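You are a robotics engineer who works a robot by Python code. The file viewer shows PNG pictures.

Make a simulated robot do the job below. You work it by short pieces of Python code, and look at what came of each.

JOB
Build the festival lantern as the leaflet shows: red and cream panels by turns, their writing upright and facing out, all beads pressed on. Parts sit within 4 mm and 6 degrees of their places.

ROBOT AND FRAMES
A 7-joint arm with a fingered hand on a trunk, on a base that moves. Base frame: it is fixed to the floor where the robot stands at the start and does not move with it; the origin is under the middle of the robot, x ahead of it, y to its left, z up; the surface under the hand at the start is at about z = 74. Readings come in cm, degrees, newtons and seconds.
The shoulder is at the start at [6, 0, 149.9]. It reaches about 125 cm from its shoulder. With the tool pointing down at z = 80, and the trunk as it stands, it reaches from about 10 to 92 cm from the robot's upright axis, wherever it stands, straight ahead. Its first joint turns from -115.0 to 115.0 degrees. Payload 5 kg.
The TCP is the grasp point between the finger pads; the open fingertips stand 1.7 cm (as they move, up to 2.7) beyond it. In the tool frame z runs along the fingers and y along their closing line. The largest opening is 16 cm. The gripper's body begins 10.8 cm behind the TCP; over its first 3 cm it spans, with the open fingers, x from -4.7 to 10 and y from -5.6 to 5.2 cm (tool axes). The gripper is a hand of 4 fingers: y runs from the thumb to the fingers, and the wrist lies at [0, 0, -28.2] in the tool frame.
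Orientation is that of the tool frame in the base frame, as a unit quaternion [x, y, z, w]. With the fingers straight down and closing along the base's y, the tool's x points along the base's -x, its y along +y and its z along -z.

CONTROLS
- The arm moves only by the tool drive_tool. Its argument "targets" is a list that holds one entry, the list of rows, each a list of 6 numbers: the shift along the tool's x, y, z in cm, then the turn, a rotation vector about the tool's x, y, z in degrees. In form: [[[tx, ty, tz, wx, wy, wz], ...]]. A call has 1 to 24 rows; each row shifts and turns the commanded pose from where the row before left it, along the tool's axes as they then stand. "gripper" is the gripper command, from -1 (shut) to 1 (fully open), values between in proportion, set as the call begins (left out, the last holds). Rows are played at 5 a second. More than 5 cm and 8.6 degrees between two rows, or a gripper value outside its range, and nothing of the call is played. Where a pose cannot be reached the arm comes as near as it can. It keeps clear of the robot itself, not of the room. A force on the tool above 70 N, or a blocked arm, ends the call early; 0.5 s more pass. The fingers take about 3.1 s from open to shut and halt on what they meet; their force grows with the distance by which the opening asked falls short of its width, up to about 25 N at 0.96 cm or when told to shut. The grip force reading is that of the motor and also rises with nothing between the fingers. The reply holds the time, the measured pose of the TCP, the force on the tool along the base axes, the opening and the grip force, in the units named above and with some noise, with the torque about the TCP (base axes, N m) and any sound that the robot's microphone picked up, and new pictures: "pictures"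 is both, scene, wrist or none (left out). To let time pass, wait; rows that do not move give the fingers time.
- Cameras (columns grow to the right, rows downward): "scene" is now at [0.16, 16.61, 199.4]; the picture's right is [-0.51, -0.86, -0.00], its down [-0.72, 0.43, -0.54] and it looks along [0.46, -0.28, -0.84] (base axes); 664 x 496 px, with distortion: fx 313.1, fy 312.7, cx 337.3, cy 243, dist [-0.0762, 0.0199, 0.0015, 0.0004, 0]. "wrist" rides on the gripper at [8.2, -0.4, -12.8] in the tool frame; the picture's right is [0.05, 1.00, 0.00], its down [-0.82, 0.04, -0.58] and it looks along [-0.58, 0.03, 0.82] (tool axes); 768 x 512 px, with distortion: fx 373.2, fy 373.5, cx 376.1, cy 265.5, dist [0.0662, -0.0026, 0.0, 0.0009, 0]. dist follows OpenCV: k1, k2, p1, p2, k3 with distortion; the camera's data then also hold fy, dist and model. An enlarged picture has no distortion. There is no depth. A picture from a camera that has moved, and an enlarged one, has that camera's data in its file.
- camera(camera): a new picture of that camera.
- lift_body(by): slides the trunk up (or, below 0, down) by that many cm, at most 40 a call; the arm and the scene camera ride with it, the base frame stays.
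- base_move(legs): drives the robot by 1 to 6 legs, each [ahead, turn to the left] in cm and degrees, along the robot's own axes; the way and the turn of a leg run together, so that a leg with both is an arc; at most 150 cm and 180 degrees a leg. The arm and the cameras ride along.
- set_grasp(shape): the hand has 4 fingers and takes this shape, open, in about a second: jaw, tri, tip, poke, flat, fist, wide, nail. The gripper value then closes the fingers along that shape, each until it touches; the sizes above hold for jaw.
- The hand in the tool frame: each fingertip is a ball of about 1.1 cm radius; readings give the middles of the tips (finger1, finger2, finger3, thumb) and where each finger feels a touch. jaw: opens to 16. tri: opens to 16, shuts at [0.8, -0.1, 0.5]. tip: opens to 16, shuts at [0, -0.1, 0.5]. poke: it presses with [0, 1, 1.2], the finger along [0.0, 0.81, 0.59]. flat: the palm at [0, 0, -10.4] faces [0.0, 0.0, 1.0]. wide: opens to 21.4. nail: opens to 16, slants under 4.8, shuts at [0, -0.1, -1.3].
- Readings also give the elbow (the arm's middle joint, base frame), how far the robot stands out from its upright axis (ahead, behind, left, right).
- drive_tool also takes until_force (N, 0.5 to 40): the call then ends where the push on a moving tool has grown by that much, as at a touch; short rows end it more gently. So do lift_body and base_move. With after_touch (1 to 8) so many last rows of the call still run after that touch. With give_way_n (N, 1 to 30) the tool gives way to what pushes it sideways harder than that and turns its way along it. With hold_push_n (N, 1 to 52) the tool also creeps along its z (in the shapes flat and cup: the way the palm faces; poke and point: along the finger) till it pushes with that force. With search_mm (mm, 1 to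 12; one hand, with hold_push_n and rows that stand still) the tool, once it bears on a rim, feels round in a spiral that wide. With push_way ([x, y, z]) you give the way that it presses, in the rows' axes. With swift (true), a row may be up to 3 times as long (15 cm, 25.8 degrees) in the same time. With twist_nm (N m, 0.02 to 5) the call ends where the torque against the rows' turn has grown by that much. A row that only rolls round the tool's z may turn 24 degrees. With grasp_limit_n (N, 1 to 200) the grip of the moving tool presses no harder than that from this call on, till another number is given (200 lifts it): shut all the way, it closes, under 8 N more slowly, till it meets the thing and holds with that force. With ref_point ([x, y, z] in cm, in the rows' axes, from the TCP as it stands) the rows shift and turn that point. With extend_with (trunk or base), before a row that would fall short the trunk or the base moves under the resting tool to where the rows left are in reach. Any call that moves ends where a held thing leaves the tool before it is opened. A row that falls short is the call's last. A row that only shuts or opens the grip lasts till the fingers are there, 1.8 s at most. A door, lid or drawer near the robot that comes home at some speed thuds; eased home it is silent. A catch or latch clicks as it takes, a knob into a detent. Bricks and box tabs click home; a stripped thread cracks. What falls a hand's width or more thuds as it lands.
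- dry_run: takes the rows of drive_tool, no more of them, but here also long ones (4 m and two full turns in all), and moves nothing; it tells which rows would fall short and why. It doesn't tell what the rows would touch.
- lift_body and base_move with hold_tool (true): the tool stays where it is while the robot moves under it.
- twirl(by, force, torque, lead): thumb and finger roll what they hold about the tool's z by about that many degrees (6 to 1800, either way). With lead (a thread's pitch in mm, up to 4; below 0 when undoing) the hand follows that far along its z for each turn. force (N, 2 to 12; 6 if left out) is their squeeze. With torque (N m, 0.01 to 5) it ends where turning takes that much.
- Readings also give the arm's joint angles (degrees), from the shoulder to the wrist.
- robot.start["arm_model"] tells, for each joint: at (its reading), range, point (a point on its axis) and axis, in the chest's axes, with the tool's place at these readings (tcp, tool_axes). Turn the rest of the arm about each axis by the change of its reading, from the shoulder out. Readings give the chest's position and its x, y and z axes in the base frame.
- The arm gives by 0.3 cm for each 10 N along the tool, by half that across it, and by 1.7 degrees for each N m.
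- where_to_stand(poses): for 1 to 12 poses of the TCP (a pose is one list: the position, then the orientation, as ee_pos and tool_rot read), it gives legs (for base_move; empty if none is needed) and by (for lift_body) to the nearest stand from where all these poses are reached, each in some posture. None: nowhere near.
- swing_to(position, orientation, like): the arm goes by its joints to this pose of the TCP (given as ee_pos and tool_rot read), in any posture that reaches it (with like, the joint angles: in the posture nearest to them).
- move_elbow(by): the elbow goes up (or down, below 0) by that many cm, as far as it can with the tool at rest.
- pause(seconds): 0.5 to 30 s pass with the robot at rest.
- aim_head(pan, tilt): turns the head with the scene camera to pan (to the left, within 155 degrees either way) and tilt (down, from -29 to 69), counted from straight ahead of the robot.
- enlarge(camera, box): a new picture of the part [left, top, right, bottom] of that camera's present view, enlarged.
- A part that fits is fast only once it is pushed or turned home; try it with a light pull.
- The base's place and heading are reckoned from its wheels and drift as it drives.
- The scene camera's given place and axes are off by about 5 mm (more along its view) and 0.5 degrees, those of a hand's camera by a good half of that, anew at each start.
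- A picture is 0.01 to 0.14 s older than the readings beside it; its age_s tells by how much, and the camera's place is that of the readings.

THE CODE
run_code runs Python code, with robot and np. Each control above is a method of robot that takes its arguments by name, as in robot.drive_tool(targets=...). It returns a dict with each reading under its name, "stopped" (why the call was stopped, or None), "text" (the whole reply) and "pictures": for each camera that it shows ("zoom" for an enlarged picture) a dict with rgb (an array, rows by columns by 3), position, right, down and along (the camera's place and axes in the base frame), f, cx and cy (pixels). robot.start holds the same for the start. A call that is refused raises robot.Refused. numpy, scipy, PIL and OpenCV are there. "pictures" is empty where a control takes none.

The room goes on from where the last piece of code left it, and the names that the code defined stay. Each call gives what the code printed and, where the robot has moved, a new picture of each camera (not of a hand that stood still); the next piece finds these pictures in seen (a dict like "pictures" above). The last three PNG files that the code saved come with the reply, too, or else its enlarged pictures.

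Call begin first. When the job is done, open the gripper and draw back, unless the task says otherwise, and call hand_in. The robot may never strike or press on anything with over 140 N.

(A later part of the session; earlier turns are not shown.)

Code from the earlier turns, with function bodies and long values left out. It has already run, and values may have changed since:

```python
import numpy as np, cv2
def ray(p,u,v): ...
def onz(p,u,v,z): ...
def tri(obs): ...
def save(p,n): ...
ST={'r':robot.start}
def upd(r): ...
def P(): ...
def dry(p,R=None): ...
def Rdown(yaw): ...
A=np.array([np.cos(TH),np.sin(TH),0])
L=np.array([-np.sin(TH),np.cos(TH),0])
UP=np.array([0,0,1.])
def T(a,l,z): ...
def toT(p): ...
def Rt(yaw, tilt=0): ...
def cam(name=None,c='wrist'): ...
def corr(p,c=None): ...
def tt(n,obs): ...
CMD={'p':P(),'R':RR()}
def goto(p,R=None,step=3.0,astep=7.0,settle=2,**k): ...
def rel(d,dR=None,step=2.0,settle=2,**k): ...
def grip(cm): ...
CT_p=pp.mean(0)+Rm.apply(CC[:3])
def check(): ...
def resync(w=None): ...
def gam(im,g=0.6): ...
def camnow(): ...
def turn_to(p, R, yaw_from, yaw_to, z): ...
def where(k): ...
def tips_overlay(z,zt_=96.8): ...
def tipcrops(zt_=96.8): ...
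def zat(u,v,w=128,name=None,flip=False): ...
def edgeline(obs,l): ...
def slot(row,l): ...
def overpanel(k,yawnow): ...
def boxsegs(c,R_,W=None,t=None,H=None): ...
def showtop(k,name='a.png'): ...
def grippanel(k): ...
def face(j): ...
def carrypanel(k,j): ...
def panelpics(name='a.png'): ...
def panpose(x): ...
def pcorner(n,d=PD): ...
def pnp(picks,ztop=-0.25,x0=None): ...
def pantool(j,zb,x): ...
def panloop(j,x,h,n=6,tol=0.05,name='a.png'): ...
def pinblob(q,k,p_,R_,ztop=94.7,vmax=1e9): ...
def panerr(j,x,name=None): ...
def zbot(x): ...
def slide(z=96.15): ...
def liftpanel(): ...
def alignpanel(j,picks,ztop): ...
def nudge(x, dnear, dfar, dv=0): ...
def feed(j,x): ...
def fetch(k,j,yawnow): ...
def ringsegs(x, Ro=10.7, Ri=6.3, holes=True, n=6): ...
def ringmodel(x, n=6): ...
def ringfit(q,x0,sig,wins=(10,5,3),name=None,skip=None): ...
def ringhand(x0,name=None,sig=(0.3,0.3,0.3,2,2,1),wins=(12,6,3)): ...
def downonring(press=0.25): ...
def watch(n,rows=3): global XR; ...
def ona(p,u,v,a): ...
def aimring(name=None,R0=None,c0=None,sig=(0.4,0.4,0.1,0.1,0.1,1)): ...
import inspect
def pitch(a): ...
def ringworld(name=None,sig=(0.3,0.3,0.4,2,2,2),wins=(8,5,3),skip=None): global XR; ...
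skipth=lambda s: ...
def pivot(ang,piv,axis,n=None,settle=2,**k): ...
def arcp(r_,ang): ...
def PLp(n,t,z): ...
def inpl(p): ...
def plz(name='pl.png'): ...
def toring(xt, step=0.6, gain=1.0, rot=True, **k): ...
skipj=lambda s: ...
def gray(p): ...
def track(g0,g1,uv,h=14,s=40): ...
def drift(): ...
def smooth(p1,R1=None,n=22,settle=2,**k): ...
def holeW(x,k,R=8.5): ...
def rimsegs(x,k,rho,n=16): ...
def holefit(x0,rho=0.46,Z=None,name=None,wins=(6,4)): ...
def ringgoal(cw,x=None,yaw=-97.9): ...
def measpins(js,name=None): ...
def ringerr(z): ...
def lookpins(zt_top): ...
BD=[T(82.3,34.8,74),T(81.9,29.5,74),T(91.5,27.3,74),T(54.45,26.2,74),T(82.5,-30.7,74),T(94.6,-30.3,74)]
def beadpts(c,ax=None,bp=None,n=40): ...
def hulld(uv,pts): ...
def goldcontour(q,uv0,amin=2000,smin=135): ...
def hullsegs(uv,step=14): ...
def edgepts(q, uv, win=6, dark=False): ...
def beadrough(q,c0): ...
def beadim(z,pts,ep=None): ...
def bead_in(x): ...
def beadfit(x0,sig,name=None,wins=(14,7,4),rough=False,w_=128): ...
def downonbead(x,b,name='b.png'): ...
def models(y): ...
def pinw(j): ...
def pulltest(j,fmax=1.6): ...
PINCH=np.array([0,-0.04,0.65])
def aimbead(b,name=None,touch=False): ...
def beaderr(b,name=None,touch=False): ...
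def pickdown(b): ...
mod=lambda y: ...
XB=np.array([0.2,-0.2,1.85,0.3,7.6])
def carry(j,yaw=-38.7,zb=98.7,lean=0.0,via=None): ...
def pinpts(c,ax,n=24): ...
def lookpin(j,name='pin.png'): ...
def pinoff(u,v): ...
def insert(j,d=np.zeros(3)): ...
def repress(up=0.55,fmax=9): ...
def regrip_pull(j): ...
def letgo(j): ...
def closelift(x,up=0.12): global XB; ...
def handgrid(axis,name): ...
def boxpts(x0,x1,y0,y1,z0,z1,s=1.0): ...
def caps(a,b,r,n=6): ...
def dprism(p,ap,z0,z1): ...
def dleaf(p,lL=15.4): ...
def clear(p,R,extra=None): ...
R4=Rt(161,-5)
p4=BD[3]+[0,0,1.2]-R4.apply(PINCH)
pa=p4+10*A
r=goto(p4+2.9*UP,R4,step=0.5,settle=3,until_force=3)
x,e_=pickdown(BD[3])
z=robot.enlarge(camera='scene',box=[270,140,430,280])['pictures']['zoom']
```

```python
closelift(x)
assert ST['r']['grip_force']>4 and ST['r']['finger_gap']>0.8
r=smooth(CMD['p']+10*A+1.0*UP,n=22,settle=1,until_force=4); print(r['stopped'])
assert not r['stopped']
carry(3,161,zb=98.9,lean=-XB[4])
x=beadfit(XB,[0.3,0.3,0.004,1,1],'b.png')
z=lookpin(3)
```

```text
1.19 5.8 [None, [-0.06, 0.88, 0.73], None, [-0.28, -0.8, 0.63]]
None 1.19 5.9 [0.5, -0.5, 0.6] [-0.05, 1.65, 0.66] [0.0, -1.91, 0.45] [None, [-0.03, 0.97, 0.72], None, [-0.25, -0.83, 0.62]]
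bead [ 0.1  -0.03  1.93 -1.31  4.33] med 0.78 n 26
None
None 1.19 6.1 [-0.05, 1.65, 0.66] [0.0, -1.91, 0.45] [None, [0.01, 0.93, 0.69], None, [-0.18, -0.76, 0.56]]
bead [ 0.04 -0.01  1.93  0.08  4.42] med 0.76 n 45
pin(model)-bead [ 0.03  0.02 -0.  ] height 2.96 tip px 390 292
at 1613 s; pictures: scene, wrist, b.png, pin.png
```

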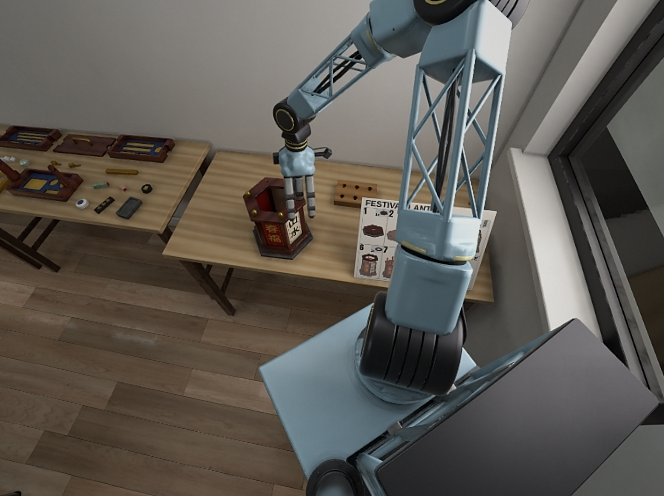

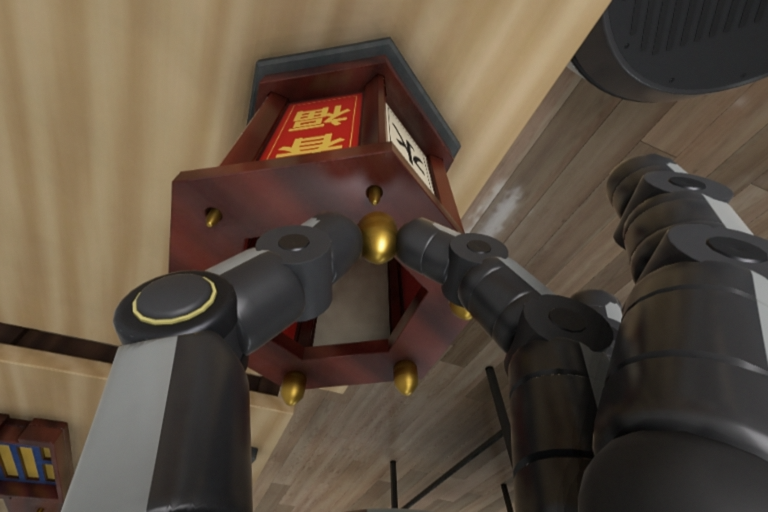

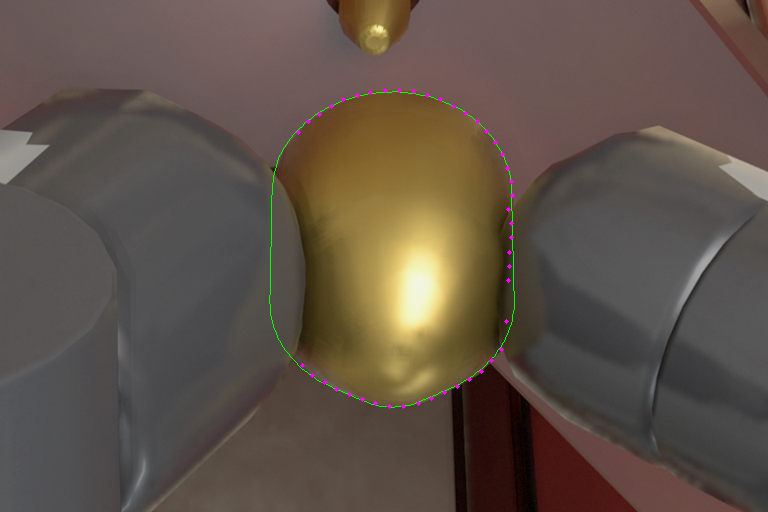

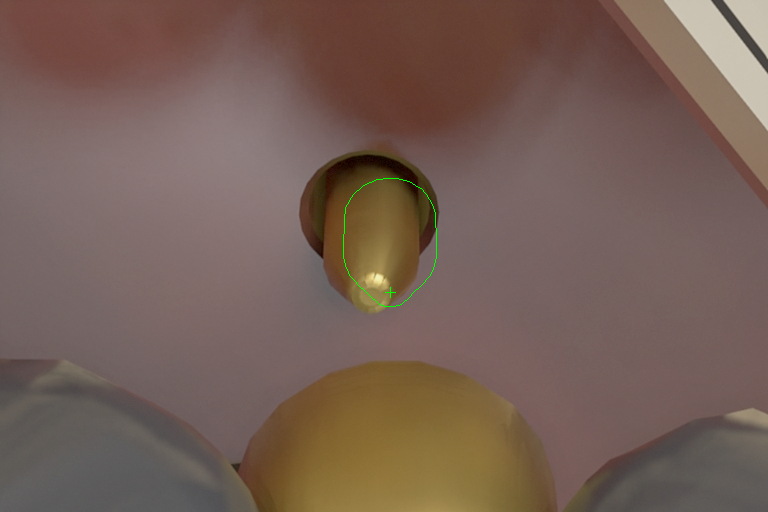

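```python
d=pinoff(371,295)-CMD['R'].apply(x[:3]-XB[:3])*[1,1,0]; XB=x.copy(); print(toT(d))
r=rel(d*0.9-1.1*UP,step=0.3,settle=3,until_force=2.5); print(r['stopped'])
z=lookpin(3)
```

```text
pin - bead [0.1  0.06 0.  ]
[0.14 0.01 0.  ]
None
pin(model)-bead [ 0.13 -0.19  0.  ] height 1.82 tip px 393 331
at 1615 s; pictures: scene, wrist, pin.png
```

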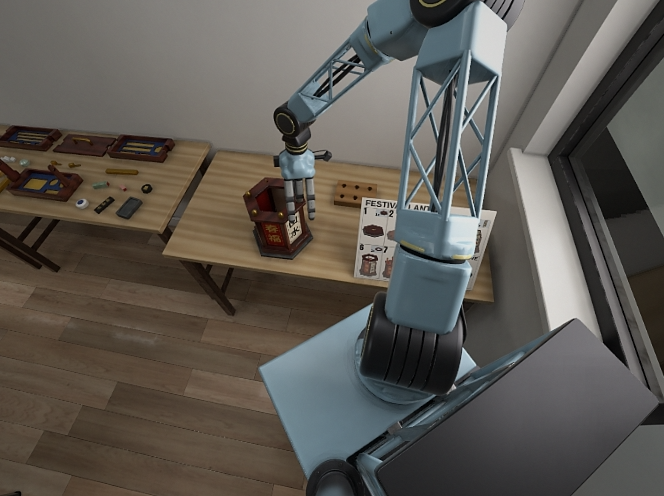

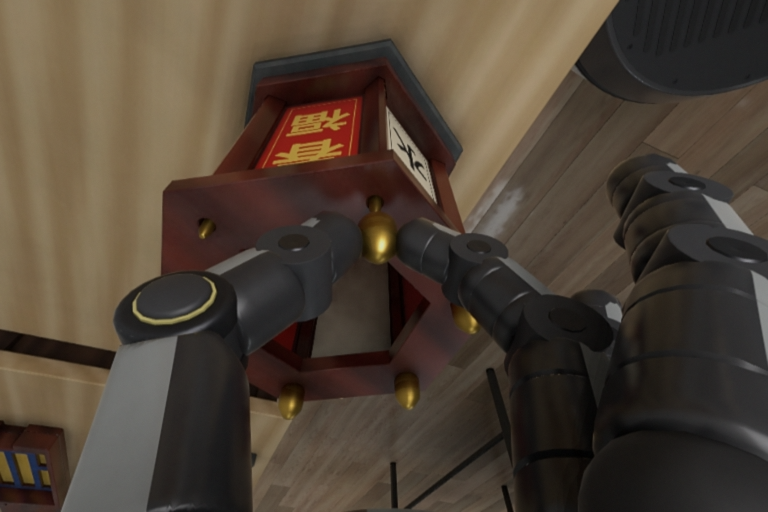

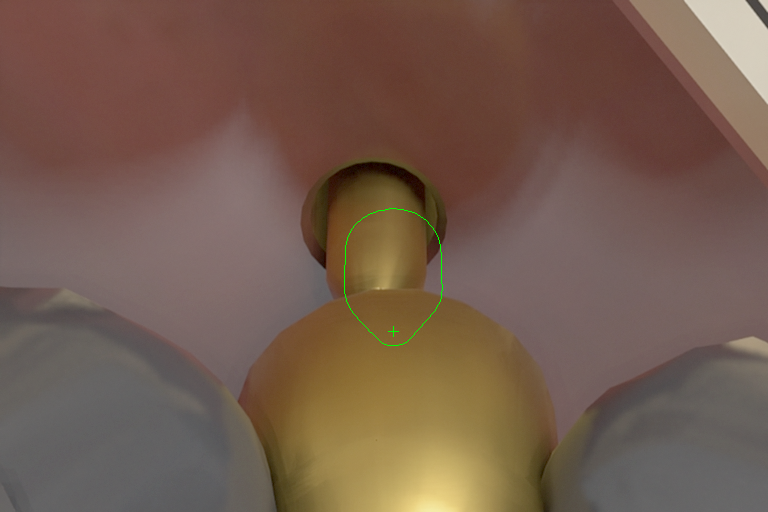

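```python
r=rel(pinoff(376,311)*0.8,settle=3); z=lookpin(3)
```

```text
pin - bead [ 0.14 -0.09  0.  ]
pin(model)-bead [-0.08  0.02  0.  ] height 1.85 tip px 377 288
at 1616 s; pictures: scene, wrist, pin.png
```

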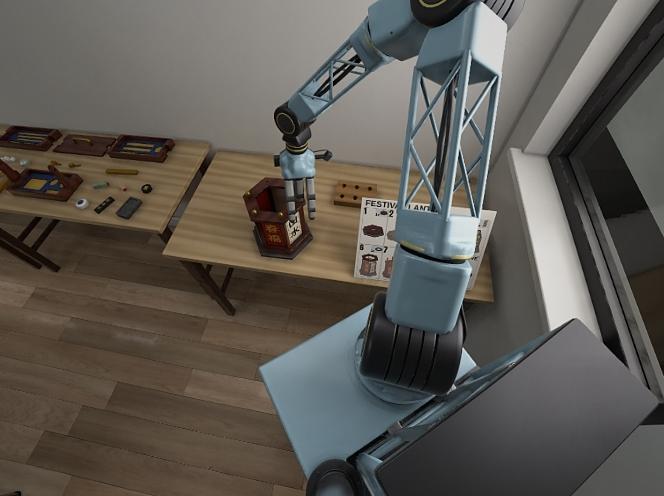

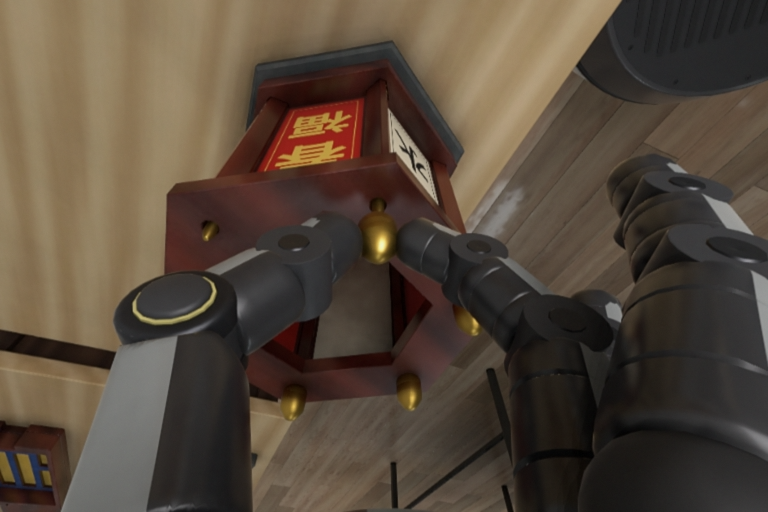

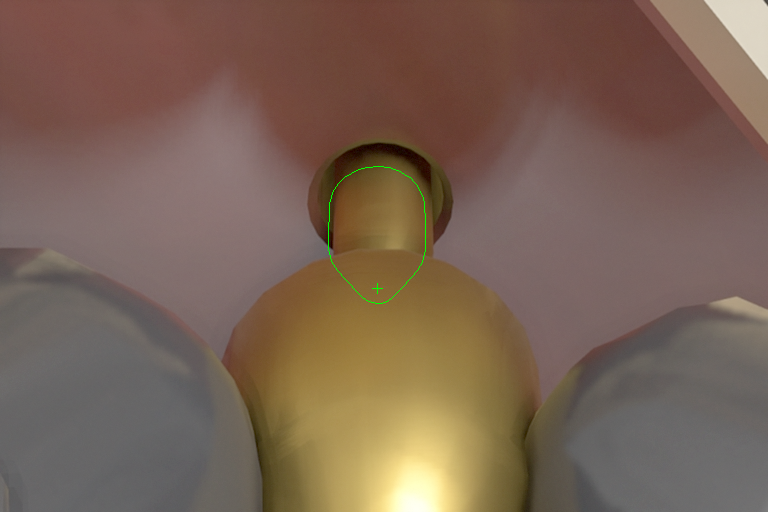

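```python
ok=insert(3)
```

```text
stage 1 None [0.6, 0.0, 0.3] height 0.21 [None, [0.04, 0.93, 0.74], None, [-0.24, -0.84, 0.65]]
[-0.15, -0.15, 0.44] height 0.19 5.5 [None, [0.04, 0.91, 0.66], None, [-0.21, -0.84, 0.61]]
SOUND ['heard: snap']
[-0.16, 0.54, 2.58] height 0.17 5.9 [None, [0.05, 0.95, 0.66], None, [-0.11, -0.74, 0.5]]
[0.03, -0.23, 3.28] height 0.17 6.1 [None, [-0.09, 0.89, 0.65], None, [-0.17, -0.84, 0.45]]
[-0.22, 0.03, 5.98] height 0.13 6.1 [None, [0.02, 0.88, 0.74], None, [-0.03, -1.0, 0.55]]
snap True
bead [ 0.    0.03  1.94 -2.18  4.8 ] med 0.79 n 42
at 1625 s; pictures: scene, wrist, b.png
```

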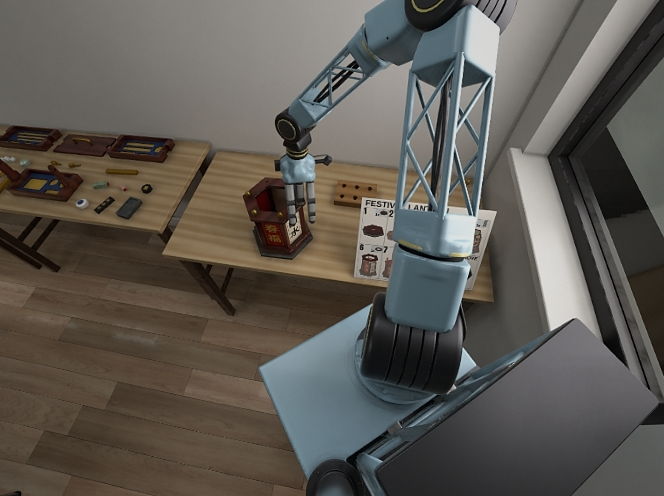

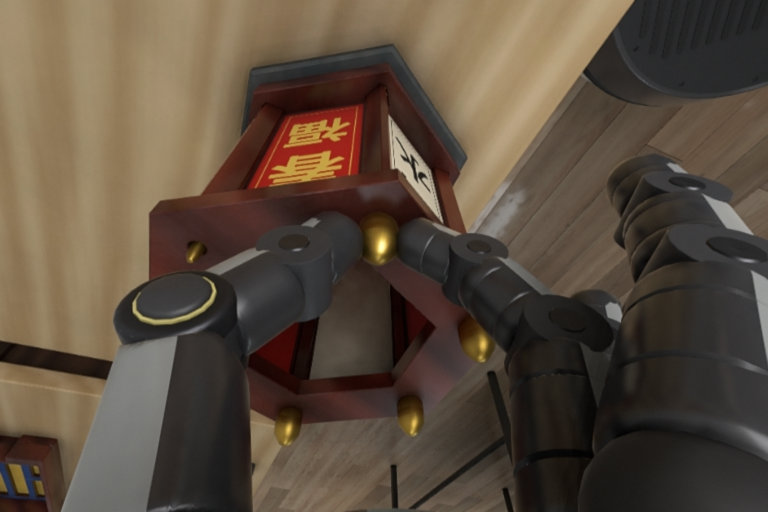

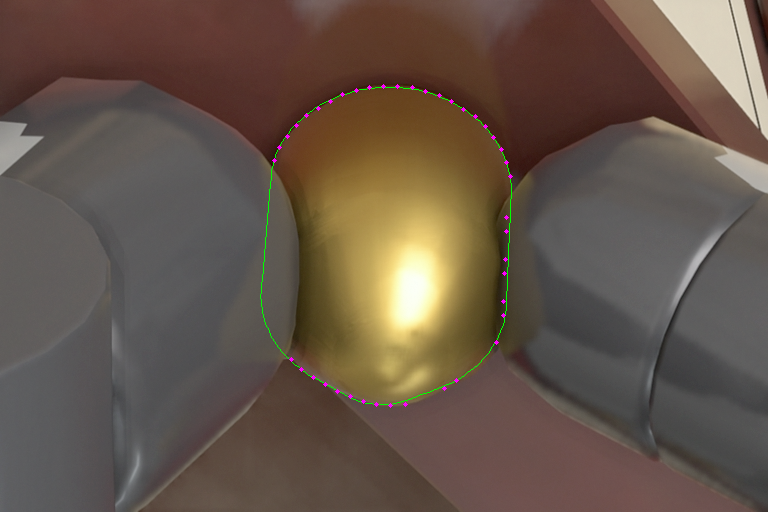

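```python
r=rel([0,0,0.15],settle=1)
o=pulltest(3,1.2); letgo(3)
r=rel([0,0,5.0],step=1.5,settle=0)
turn_to(T(75,20,108),Rdown(-38.7),161,-38.7,108); print(ST['r']['joint angles'],toT(ST['r']['elbow']))
r=goto(T(80,-8,104),Rdown(-38.7),step=2.0,settle=3,until_force=6); print(r['stopped'],r['joint angles'],toT(r['elbow']))
qa=corr(cam()); save(gam(qa['rgb'],0.7),'w.png')
s=upd(robot.aim_head(pan=-58,tilt=48))
```

```text
pull [(1.51, 2.12), (1.49, 2.11), (-1.2, 2.06), (-1.47, 2.06)]
STOPPED/RESYNC: stopped in row 6: the force on the tool changed by as much as was asked; the commanded pose now lies on the row's line, as far along as the tool got [ 0.11  0.02  0.23  0.5   0.19 -0.  ] []
3.6 [-0.11, 0.04, 0.7]
[25.2, 37.7, -0.6, 92.2, 0.3, 50.0, 12.7] [ 37.82  11.79 162.56]
None [46.5, 44.2, -1.7, 85.3, 1.4, 50.3, -10.1] [ 42.5   -1.57 158.43]
at 1657 s; pictures: scene, wrist, b.png, w.png
```

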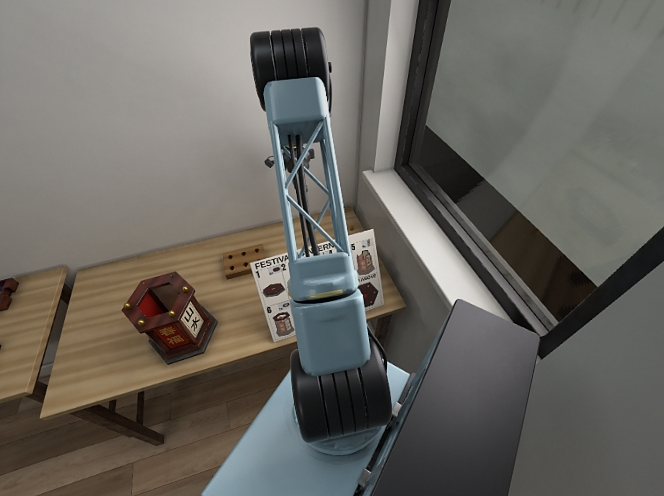

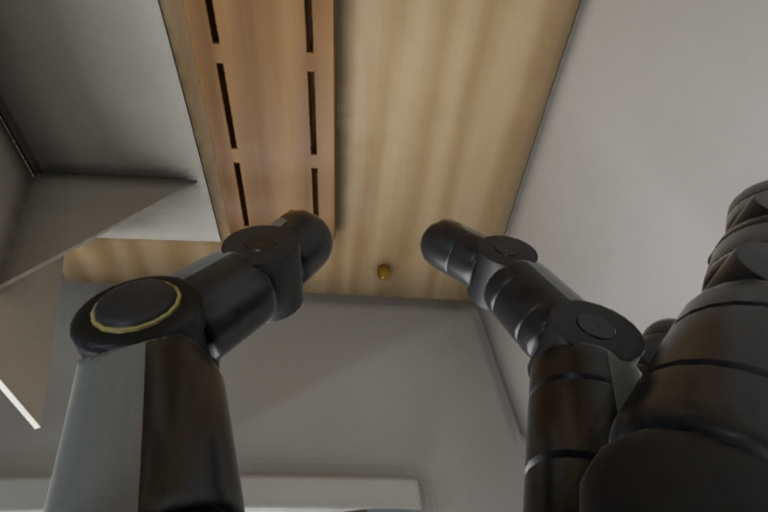

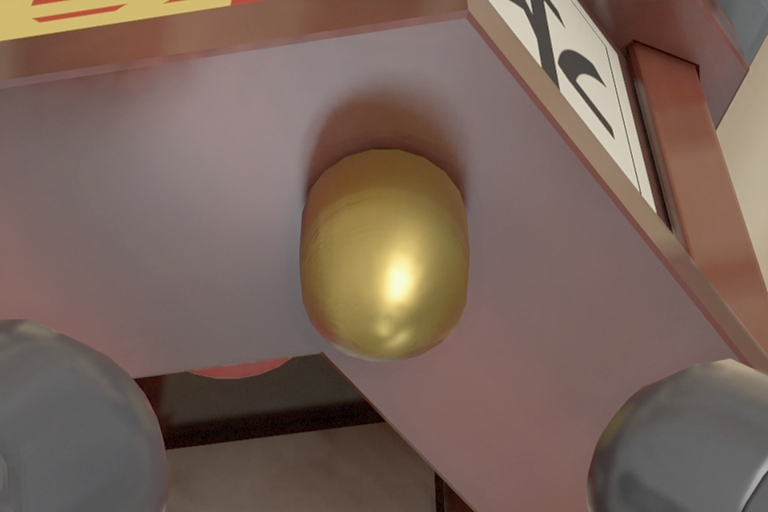

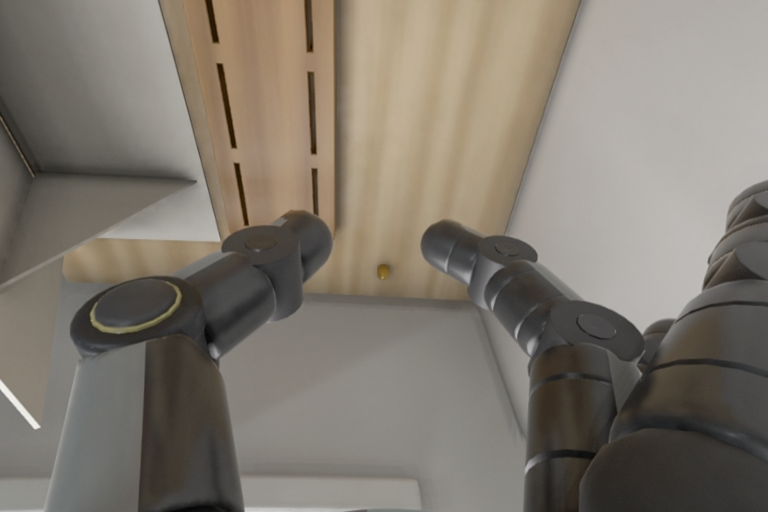

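```python
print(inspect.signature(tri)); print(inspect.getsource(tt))
r=goto(T(78,-12,112),Rt(-38.7,-12),step=2.0,settle=3,until_force=6); print(r['stopped'])
qb=corr(cam()); save(gam(qb['rgb'],0.8),'w.png')
sc=robot.camera(camera='scene')['pictures']['scene']
for nm,(u,v) in dict(tab_edge=(400,297),wallcorner=(478,305)).items(): print(nm,toT(onz(qa,u,v,74)))
print('sill bottom corner, if at l=..',[toT(qa['position']+ray(qa,418,481)*((l_-qa['position']@L)/(ray(qa,418,481)@L))) for l_ in (-33,-35,-37)])
```

```text
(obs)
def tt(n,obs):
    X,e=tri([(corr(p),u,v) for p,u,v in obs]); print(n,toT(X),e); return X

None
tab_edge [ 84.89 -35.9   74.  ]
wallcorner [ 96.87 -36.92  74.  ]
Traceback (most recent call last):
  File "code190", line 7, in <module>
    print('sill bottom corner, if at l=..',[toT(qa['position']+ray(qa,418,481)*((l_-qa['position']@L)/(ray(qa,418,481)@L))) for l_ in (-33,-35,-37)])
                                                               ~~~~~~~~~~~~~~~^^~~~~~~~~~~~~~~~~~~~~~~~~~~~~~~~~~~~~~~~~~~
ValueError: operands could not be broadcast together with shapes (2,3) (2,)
at 1662 s; pictures: scene, wrist, w.png
```

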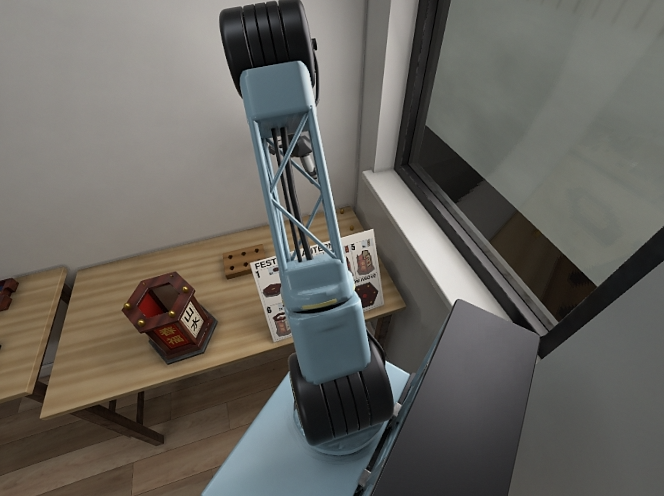

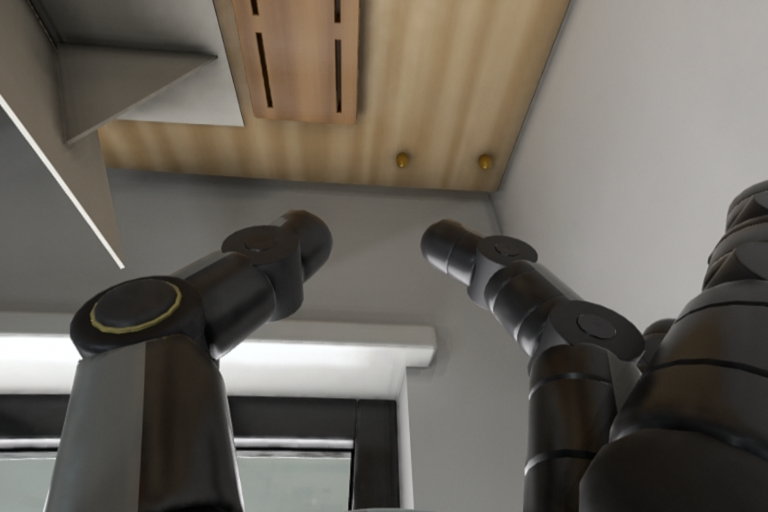

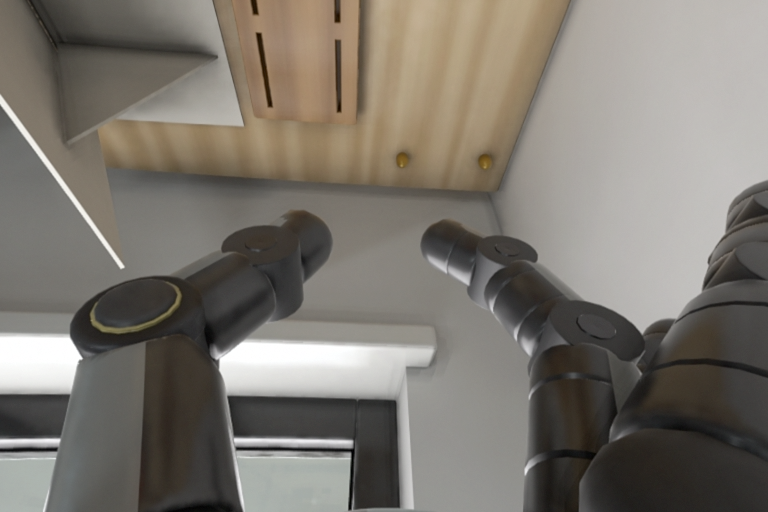

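```python
tt('sill bottom',[(qa,418,481),(qb,434,327)]); tt('sill top',[(qa,421,509),(qb,436,347)])
tt('leaflet top right',[(qa,38,427),(qb,122,267)])
X,e_=tri([(qb,436,347),(sc,363,172)]); print('sill top w/ scene',toT(X),e_)
for nm,(u,v) in dict(tabcorner=(494,191),wallc=(498,190),tabR=(300,181),rackR=(355,124),wall=(545,70)).items(): print(nm,toT(onz(qb,u,v,74)))
zs=[corr(zat(u,v,64)) for u,v in ((403,160),(485,162))]
for k,z in zip((4,5),zs):
    BD[k]=beadrough(z,BD[k]); print(toT(BD[k]))
z3=corr(zat(460,190,192))
save(np.hstack([beadim(z,beadpts(BD[k]))[:,128:640] for k,z in zip((4,5),zs)]),'b.png'); save(gam(z3['rgb'],0.7),'c.png')
```

```text
sill bottom [ 85.07 -35.62 100.08] [0.03, 0.03]
sill top [ 85.3  -36.92 101.77] [0.03, 0.03]
leaflet top right [ 56.17 -26.92 100.41] [0.01, 0.01]
sill top w/ scene [ 84.75 -34.23 103.44] [0.06, 0.06]
tabcorner [ 97.32 -36.13  74.  ]
wallc [ 97.89 -35.92  74.  ]
tabR [ 66.91 -35.64  74.  ]
rackR [ 75.38 -26.08  74.  ]
wall [ 98.34 -18.52  74.  ]
[ 82.25 -30.65  74.  ]
[ 94.16 -30.45  74.  ]
at 1662 s; pictures: b.png, c.png
```

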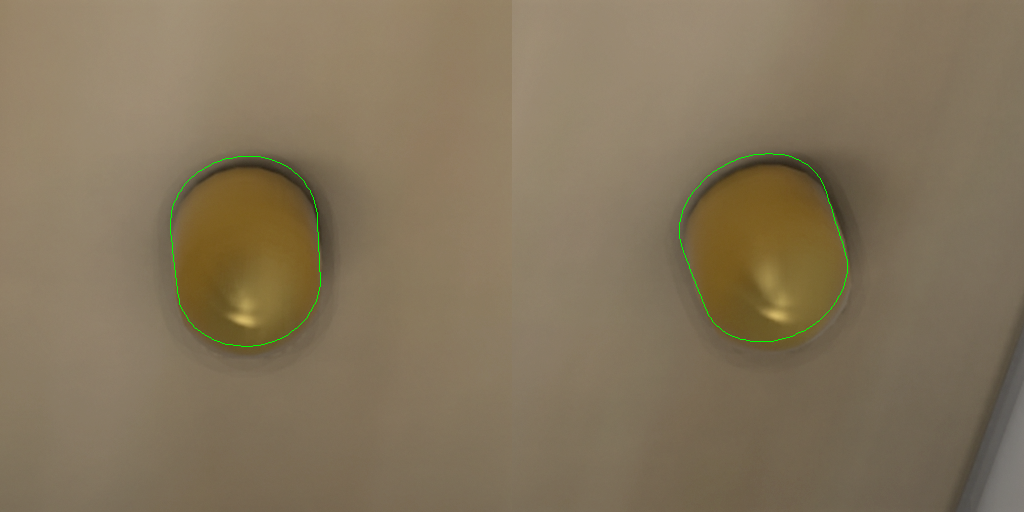

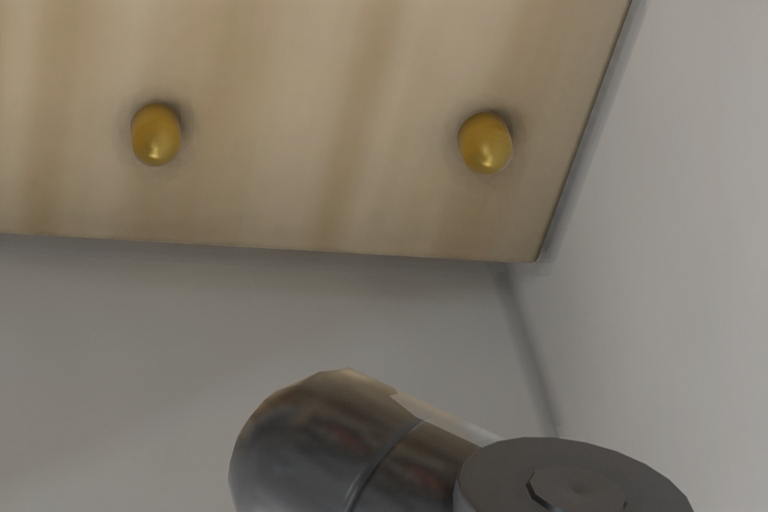

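```python
def rayd(q_,u,v):
    p1=onz(q_,u,v,50.0); d_=p1-q_['position']; 
    return d_/np.linalg.norm(d_)*(1 if d_@q_['along']>0 else -1)
def plane_of(q_,uv1,uv2):
    n=np.cross(rayd(q_,*uv1),rayd(q_,*uv2)); n/=np.linalg.norm(n); return n
for q_,pts in ((z3,((505,275),(552,420))),(qa,((478,306),(521,438)))):
    for uv in pts:
        d_=rayd(q_,*uv); print([toT(q_['position']+d_*((a_-q_['position']@A)/(d_@A))).round(1) for a_ in (98.2,98.7,99.2)])
# where the sill meets the wall
for q_,uv in ((qb,(428,365)),):
    d_=rayd(q_,*uv); print('sill/wall',[toT(q_['position']+d_*((z_-q_['position'][2])/d_[2])).round(1) for z_ in (102,103,103.5)], toT(q_['position']+d_*((85.0-q_['position']@A)/(d_@A))))
print('back edge',[toT(onz(z3,u,v,74)).round(1) for u,v in ((538,258),(630,5),(548,258),(640,30))])
```

```text
[array([ 98.2, -39.4,  70.6]), array([ 98.7, -40.3,  69.3]), array([ 99.2, -41.2,  68.1])]
[array([ 98.2, -39.4,  79.7]), array([ 98.7, -40.4,  78.6]), array([ 99.2, -41.3,  77.6])]
[array([ 98.2, -39.9,  70.8]), array([ 98.7, -41. ,  69.6]), array([ 99.2, -42.1,  68.3])]
[array([ 98.2, -40.6,  92.7]), array([ 98.7, -41.7,  92.1]), array([ 99.2, -42.7,  91.4])]
sill/wall [array([ 85. , -40.6, 102. ]), array([ 84.6, -38.7, 103. ]), array([ 84.4, -37.7, 103.5])] [ 85.   -40.7  101.93]
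back edge [array([ 97.9, -36. ,  74. ]), array([ 98.1, -25.5,  74. ]), array([ 98.3, -36. ,  74. ]), array([ 98.7, -26.4,  74. ])]
at 1662 s; pictures: none, as the robot has not moved
```

```python
def dbox(p,lo,hi):
    t=np.c_[p@A,p@L,p[:,2]]; return np.linalg.norm(np.maximum(np.maximum(np.array(lo)-t,t-np.array(hi)),0),axis=1)
def walls(p,other=None):
    d=np.min([98.2-p@A,p@L+39.4,dbox(p,[0,-45,99.5],[85.5,-34,104]),dbox(p,[62.5,-26.3,74],[75.6,5.5,76.6])],0)
    if other is not None: d=np.minimum(d,np.linalg.norm(p-(other+[0,0,1.2]),axis=1)-1.1)
    return d
for k,other in ((4,BD[5]),(5,None)):
    res=[]
    for yaw in np.arange(-180,180,5):
        for lean in (-30,-25,-20,-15,-10,-5,0,5,10,15,20):
            R_=Rt(yaw,lean); c_=clear(BD[k]+[0,0,1.2]-R_.apply(PINCH),R_,lambda p:walls(p,other)); res.append((c_[0][0]-0.02*abs(lean),float(yaw),lean,c_))
    for r_ in sorted(res,key=lambda r:-r[0])[:10]: print(k,r_[1:])
```

```text
4 (5.0, -30, [(3.6, 'spare/wall'), (3.8, 'cam/wall'), (3.9, 'thumb/wall')])
4 (5.0, -25, [(3.4, 'spare/wall'), (3.6, 'thumb/wall'), (5.0, 'palm/wall')])
4 (5.0, -20, [(3.2, 'spare/wall'), (3.3, 'thumb/wall'), (4.2, 'palm/wall')])
4 (10.0, -30, [(3.3, 'thumb/wall'), (3.8, 'cam/wall'), (4.4, 'spare/wall')])
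4 (10.0, -25, [(3.1, 'thumb/wall'), (4.2, 'spare/wall'), (4.7, 'palm/wall')])
4 (10.0, -20, [(2.8, 'thumb/wall'), (3.6, 'wrist/wall'), (4.0, 'palm/wall')])
4 (5.0, -15, [(2.5, 'wrist/wall'), (3.0, 'thumb/wall'), (3.1, 'spare/wall')])
4 (0.0, -30, [(2.8, 'spare/wall'), (3.8, 'cam/wall'), (4.5, 'thumb/wall')])
4 (0.0, -25, [(2.6, 'spare/wall'), (4.2, 'thumb/wall'), (5.1, 'cam/wall')])
4 (15.0, -30, [(2.7, 'thumb/wall'), (3.8, 'cam/wall'), (4.9, 'spare/wall')])
5 (50.0, -10, [(-1.1, 'wrist/wall'), (-0.3, 'spare/wall'), (-0.2, 'block/wall')])
5 (45.0, -10, [(-1.2, 'spare/wall'), (-0.8, 'wrist/wall'), (-0.3, 'block/wall')])
5 (50.0, -5, [(-1.4, 'block/wall'), (-0.4, 'spare/wall'), (-0.1, 'palm/wall')])
5 (55.0, -10, [(-1.4, 'wrist/wall'), (-0.3, 'block/wall'), (0.1, 'thumb/wall')])
5 (45.0, -5, [(-1.5, 'block/wall'), (-1.4, 'spare/wall'), (-0.5, 'palm/wall')])
5 (55.0, -5, [(-1.5, 'block/wall'), (-0.3, 'palm/wall'), (0.1, 'thumb/wall')])
5 (45.0, -30, [(-1.1, 'wrist/wall'), (-0.7, 'spare/wall'), (0.4, 'thumb/wall')])
5 (60.0, -5, [(-1.6, 'block/wall'), (-0.8, 'palm/wall'), (0.1, 'thumb/wall')])
5 (65.0, -5, [(-1.6, 'block/wall'), (-1.2, 'palm/wall'), (0.2, 'thumb/wall')])
5 (70.0, -5, [(-1.6, 'block/wall'), (-1.5, 'palm/wall'), (0.1, 'wrist/wall')])
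at 1662 s; pictures: none, as the robot has not moved
```

```python
ex5=lambda p:walls(p,BD[5])
R5=Rt(2,-14); p5=BD[4]+[0,0,1.2]-R5.apply(PINCH); print(clear(p5,R5,ex5),clear(p5+3*UP,R5,ex5))
res=[]
for da in range(-4,5,2):
    for dl in range(4,15,2):
        o=da*A+dl*L
        cs=[clear(p5+o+h*UP,R5,ex5)[0] for h in np.arange(4,32,2.0)]; c2=[clear(p5+o*f+4*UP,R5,ex5)[0] for f in (0.75,0.5,0.25,0)]; res.append((min(cs),min(c2),da,dl))
for r_ in sorted(res,key=lambda r:-min(r[0][0],r[1][0]+1))[:5]: print(r_)
print(dry(p5,R5))
```

```text
[(2.4, 'wrist/wall'), (2.5, 'spare/wall'), (3.3, 'thumb/wall')] [(2.6, 'wrist/wall'), (3.1, 'blk/wall'), (3.3, 'palm/wall')]
((3.6, 'spare/wall'), (2.3, 'palm/wall'), 0, 6)
((3.6, 'spare/wall'), (2.3, 'palm/wall'), 0, 8)
((3.6, 'spare/wall'), (2.3, 'palm/wall'), 0, 10)
((3.6, 'spare/wall'), (2.3, 'palm/wall'), 0, 12)
((3.6, 'spare/wall'), (2.3, 'palm/wall'), 0, 14)
every row is in reach
fingertips at the last pose, as now bent (base frame): [[57.4, -71.5, 76.4], [47.9, -75.2, 75.0], [57.6, -77.3, 77.9], [42.0, -75.3, 75.3]]
None
at 1662 s; pictures: scene, wrist
```

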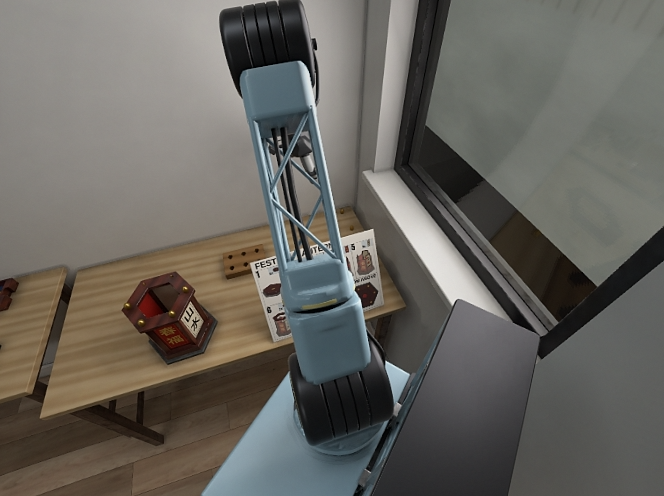

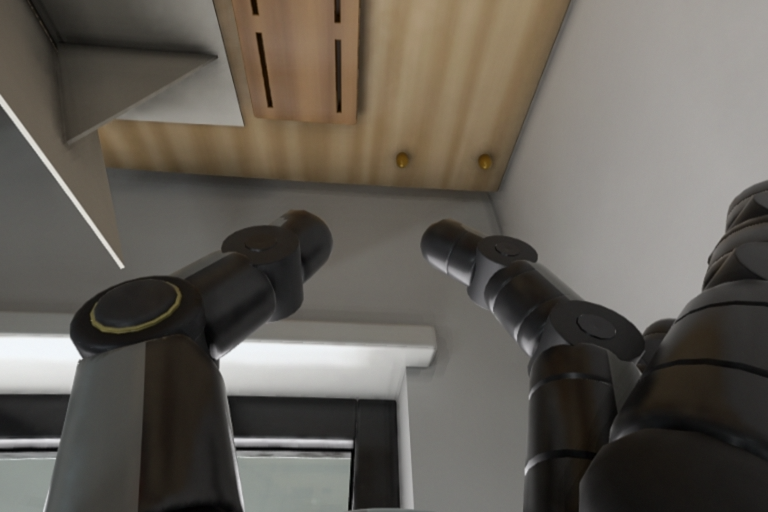

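```python
r=goto(p5+9*L+30*UP,R5,step=2.0,astep=6,settle=0,gripper=grip(3.4))
r=goto(p5+9*L+4.5*UP,R5,step=1.2,settle=2,until_force=4); print(r['stopped'],toT(r['elbow']),r['joint angles'])
assert not r['stopped']
r=goto(p5+3.5*UP,R5,step=0.5,settle=3,until_force=3); print(r['stopped'],toT(r['elbow']),r['joint angles'])
x,bw,e_=beaderr(BD[4],'b.png')
```

```text
None [ 50.07  -8.15 143.48] [53.0, 64.2, -1.7, 82.2, -16.6, 22.9, -41.0]
None [ 48.95 -14.2  140.82] [60.9, 67.4, 0.9, 76.1, -17.4, 25.0, -47.6]
bead [ 0.86 -0.06  5.2  -0.07 14.14] med 0.64 n 57
bead at [ 82.31 -30.91  74.  ] tcp [ 82.06 -30.5   79.3 ]
err [ 0.18 -0.26 -4.67]
at 1679 s; pictures: scene, wrist, b.png
```

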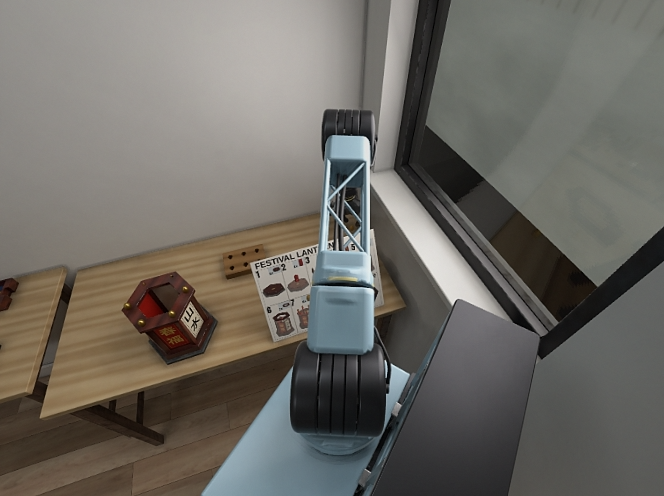

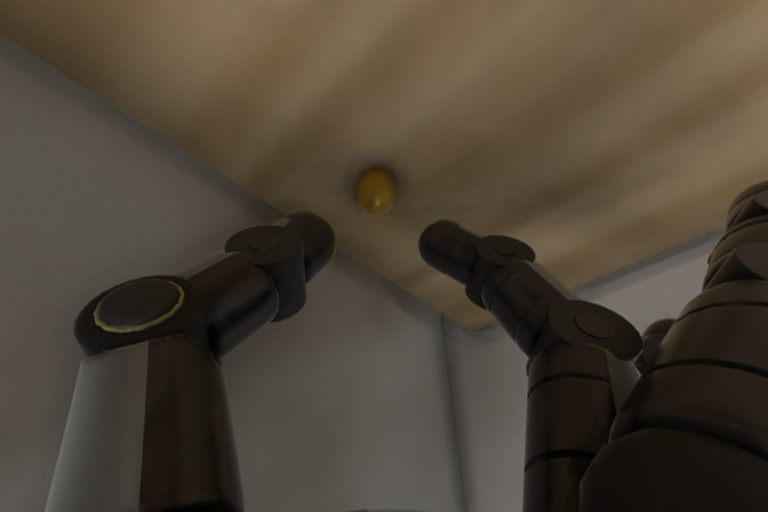

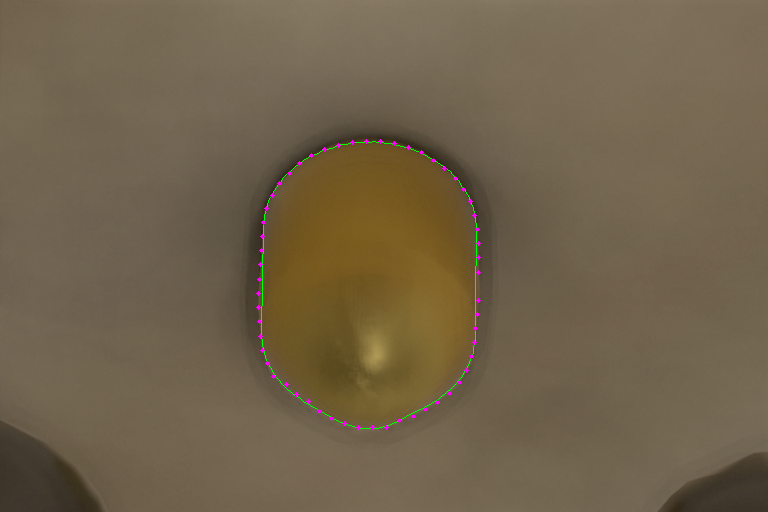

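```python
qc=corr(cam()); rows_=[]
for q_,pts in ((z3,((505,275),(552,420))),(qa,((478,306),(521,438))),(qc,((442,320),(464,500)))):
    for uv in pts:
        d_=rayd(q_,*uv); n=np.cross(d_,UP); n/=np.linalg.norm(n); rows_.append((n@A,n@L,n@q_['position']))
M_=np.array(rows_); sol=np.linalg.lstsq(M_[:,:2],M_[:,2],rcond=None)[0]; print('corner',sol,(M_[:,:2]@sol-M_[:,2]).round(2))
def aimbead(b,name=None,touch=False):
    w,p_,R_=camnow(); t=np.degrees((R_.inv()*Rdown(np.degrees(np.arctan2(*R_.apply([0,1,0])[1::-1])))).as_rotvec())
    b=np.array(b,float)
    if touch:
        th=np.radians(abs(t[1])); b[2]=(p_+R_.apply(PINCH))[2]-(1.2*np.cos(th)+0.8*np.sin(th)); print('table by touch',b[2])
    x0=np.r_[R_.inv().apply(b-p_),t[:2]]
    x=beadfit(x0,[1,1,0.004,0.1,0.1],None,rough=True)
    bw=p_+R_.apply(x[:3]); cw=p_+R_.apply(CT_p); bw=cw+(bw-cw)*(b[2]-cw[2])/(bw[2]-cw[2]); x[:3]=R_.inv().apply(bw-p_)
    if name: save(beadfit.im,name)
    print('bead at',toT(bw),'tcp',toT(p_)); return x,bw,p_,R_
x,e_=pickdown(np.r_[bw[:2],74])
```

```text
corner [ 97.82 -39.05] [ 0.18  0.15 -0.01 -0.28  0.02 -0.07]
bead [ 0.84 -0.06  5.25 -0.06 14.17] med 0.67 n 55
bead at [ 82.31 -30.91  74.  ] tcp [ 82.06 -30.5   79.3 ]
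err [ 0.19 -0.26 -4.67]
bead [ 0.6  -0.04  2.4  -0.01 14.05] med 0.75 n 65
bead at [ 82.2  -30.77  74.  ] tcp [ 82.25 -30.77  76.44]
err [-0.12  0.15 -1.81]
STOPPED/RESYNC: stopped in row 8: the force on the tool changed by as much as was asked; the commanded pose now lies on the row's line, as far along as the tool got [-0.03  0.04  0.85  0.02 -0.05  0.1 ] []
[-0.05, 0.41, 0.89] [None, [0.56, 2.63, 1.84], None, [0.87, -3.26, 1.97]]
table by touch 73.92175767613213
bead [ 0.32 -0.02  1.99 -0.04 14.04] med 0.8 n 64
bead at [ 82.37 -30.73  73.92] tcp [ 82.29 -30.6   75.91]
err [ 0.01  0.01 -1.36]
at 1684 s; pictures: scene, wrist, b0.png
```

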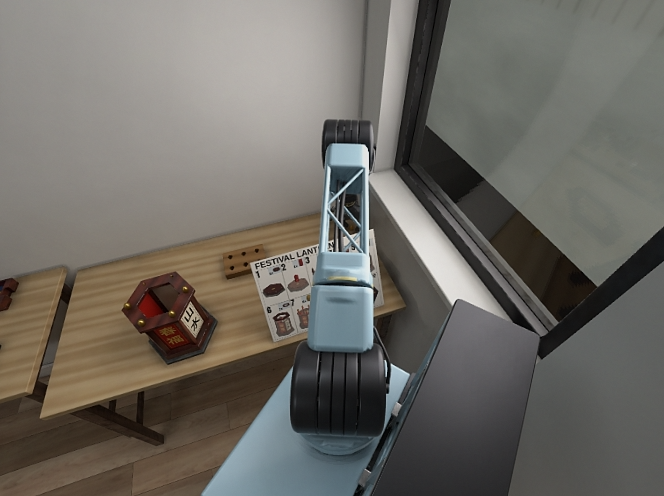

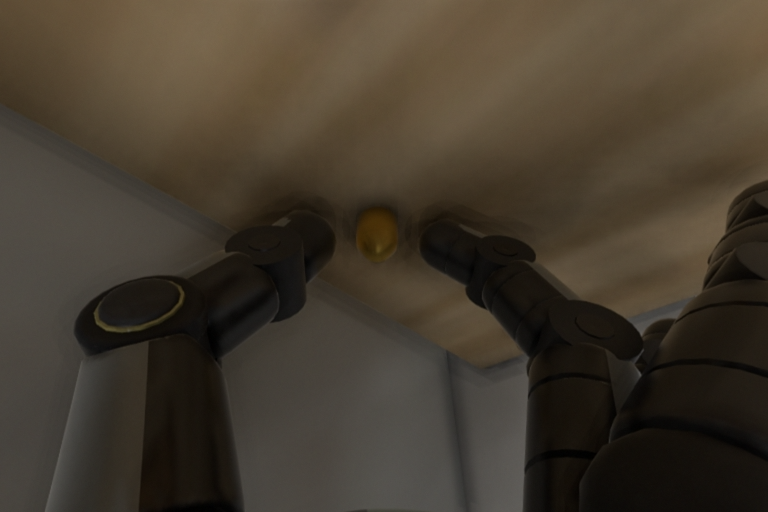

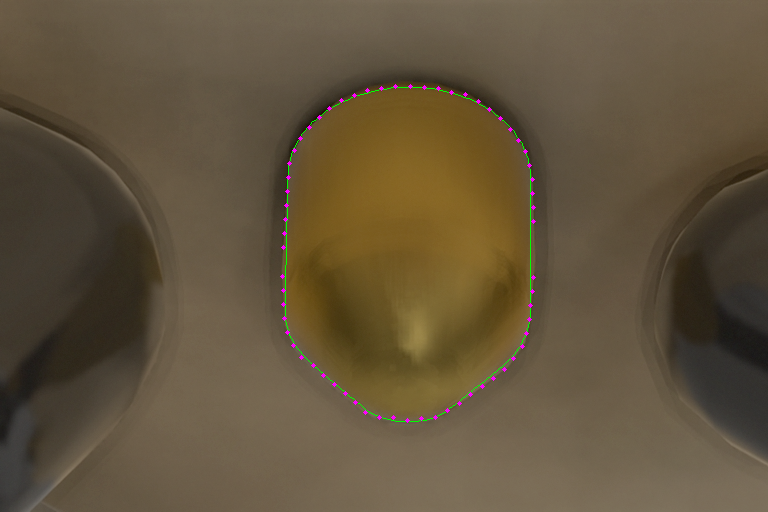

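```python
closelift(x,up=0.03)
r=rel([0,0,1.2],step=1.2,settle=1); r=rel([0,0,-0.8],step=0.8,settle=3); print(r['finger_gap'],r['grip_force'],r['fingertips'],r.get('touch'))
x=beadfit(XB,[0.3,0.3,0.004,1,1],'b.png')
```

```text
1.14 5.2 [None, [0.13, 0.76, 0.78], None, [0.2, -1.26, 0.93]]
None 1.13 3.2 [0.0, 0.3, 1.0] [0.04, 1.53, 0.77] [0.02, -1.95, 0.45] [None, [0.02, 0.75, 0.78], None, [0.03, -0.87, 0.69]]
bead [ 0.39 -0.09  1.99  1.34 14.12] med 0.83 n 51
1.13 2.7 [[2.99, 11.02, -0.39], [0.04, 1.53, 0.77], [-2.97, 10.82, -0.45], [0.02, -1.95, 0.45]] [None, [0.02, 0.81, 0.83], None, [0.02, -0.89, 0.72]]
bead [ 0.39 -0.1   1.99  1.45 14.3 ] med 0.89 n 51
at 1693 s; pictures: scene, wrist, b.png
```

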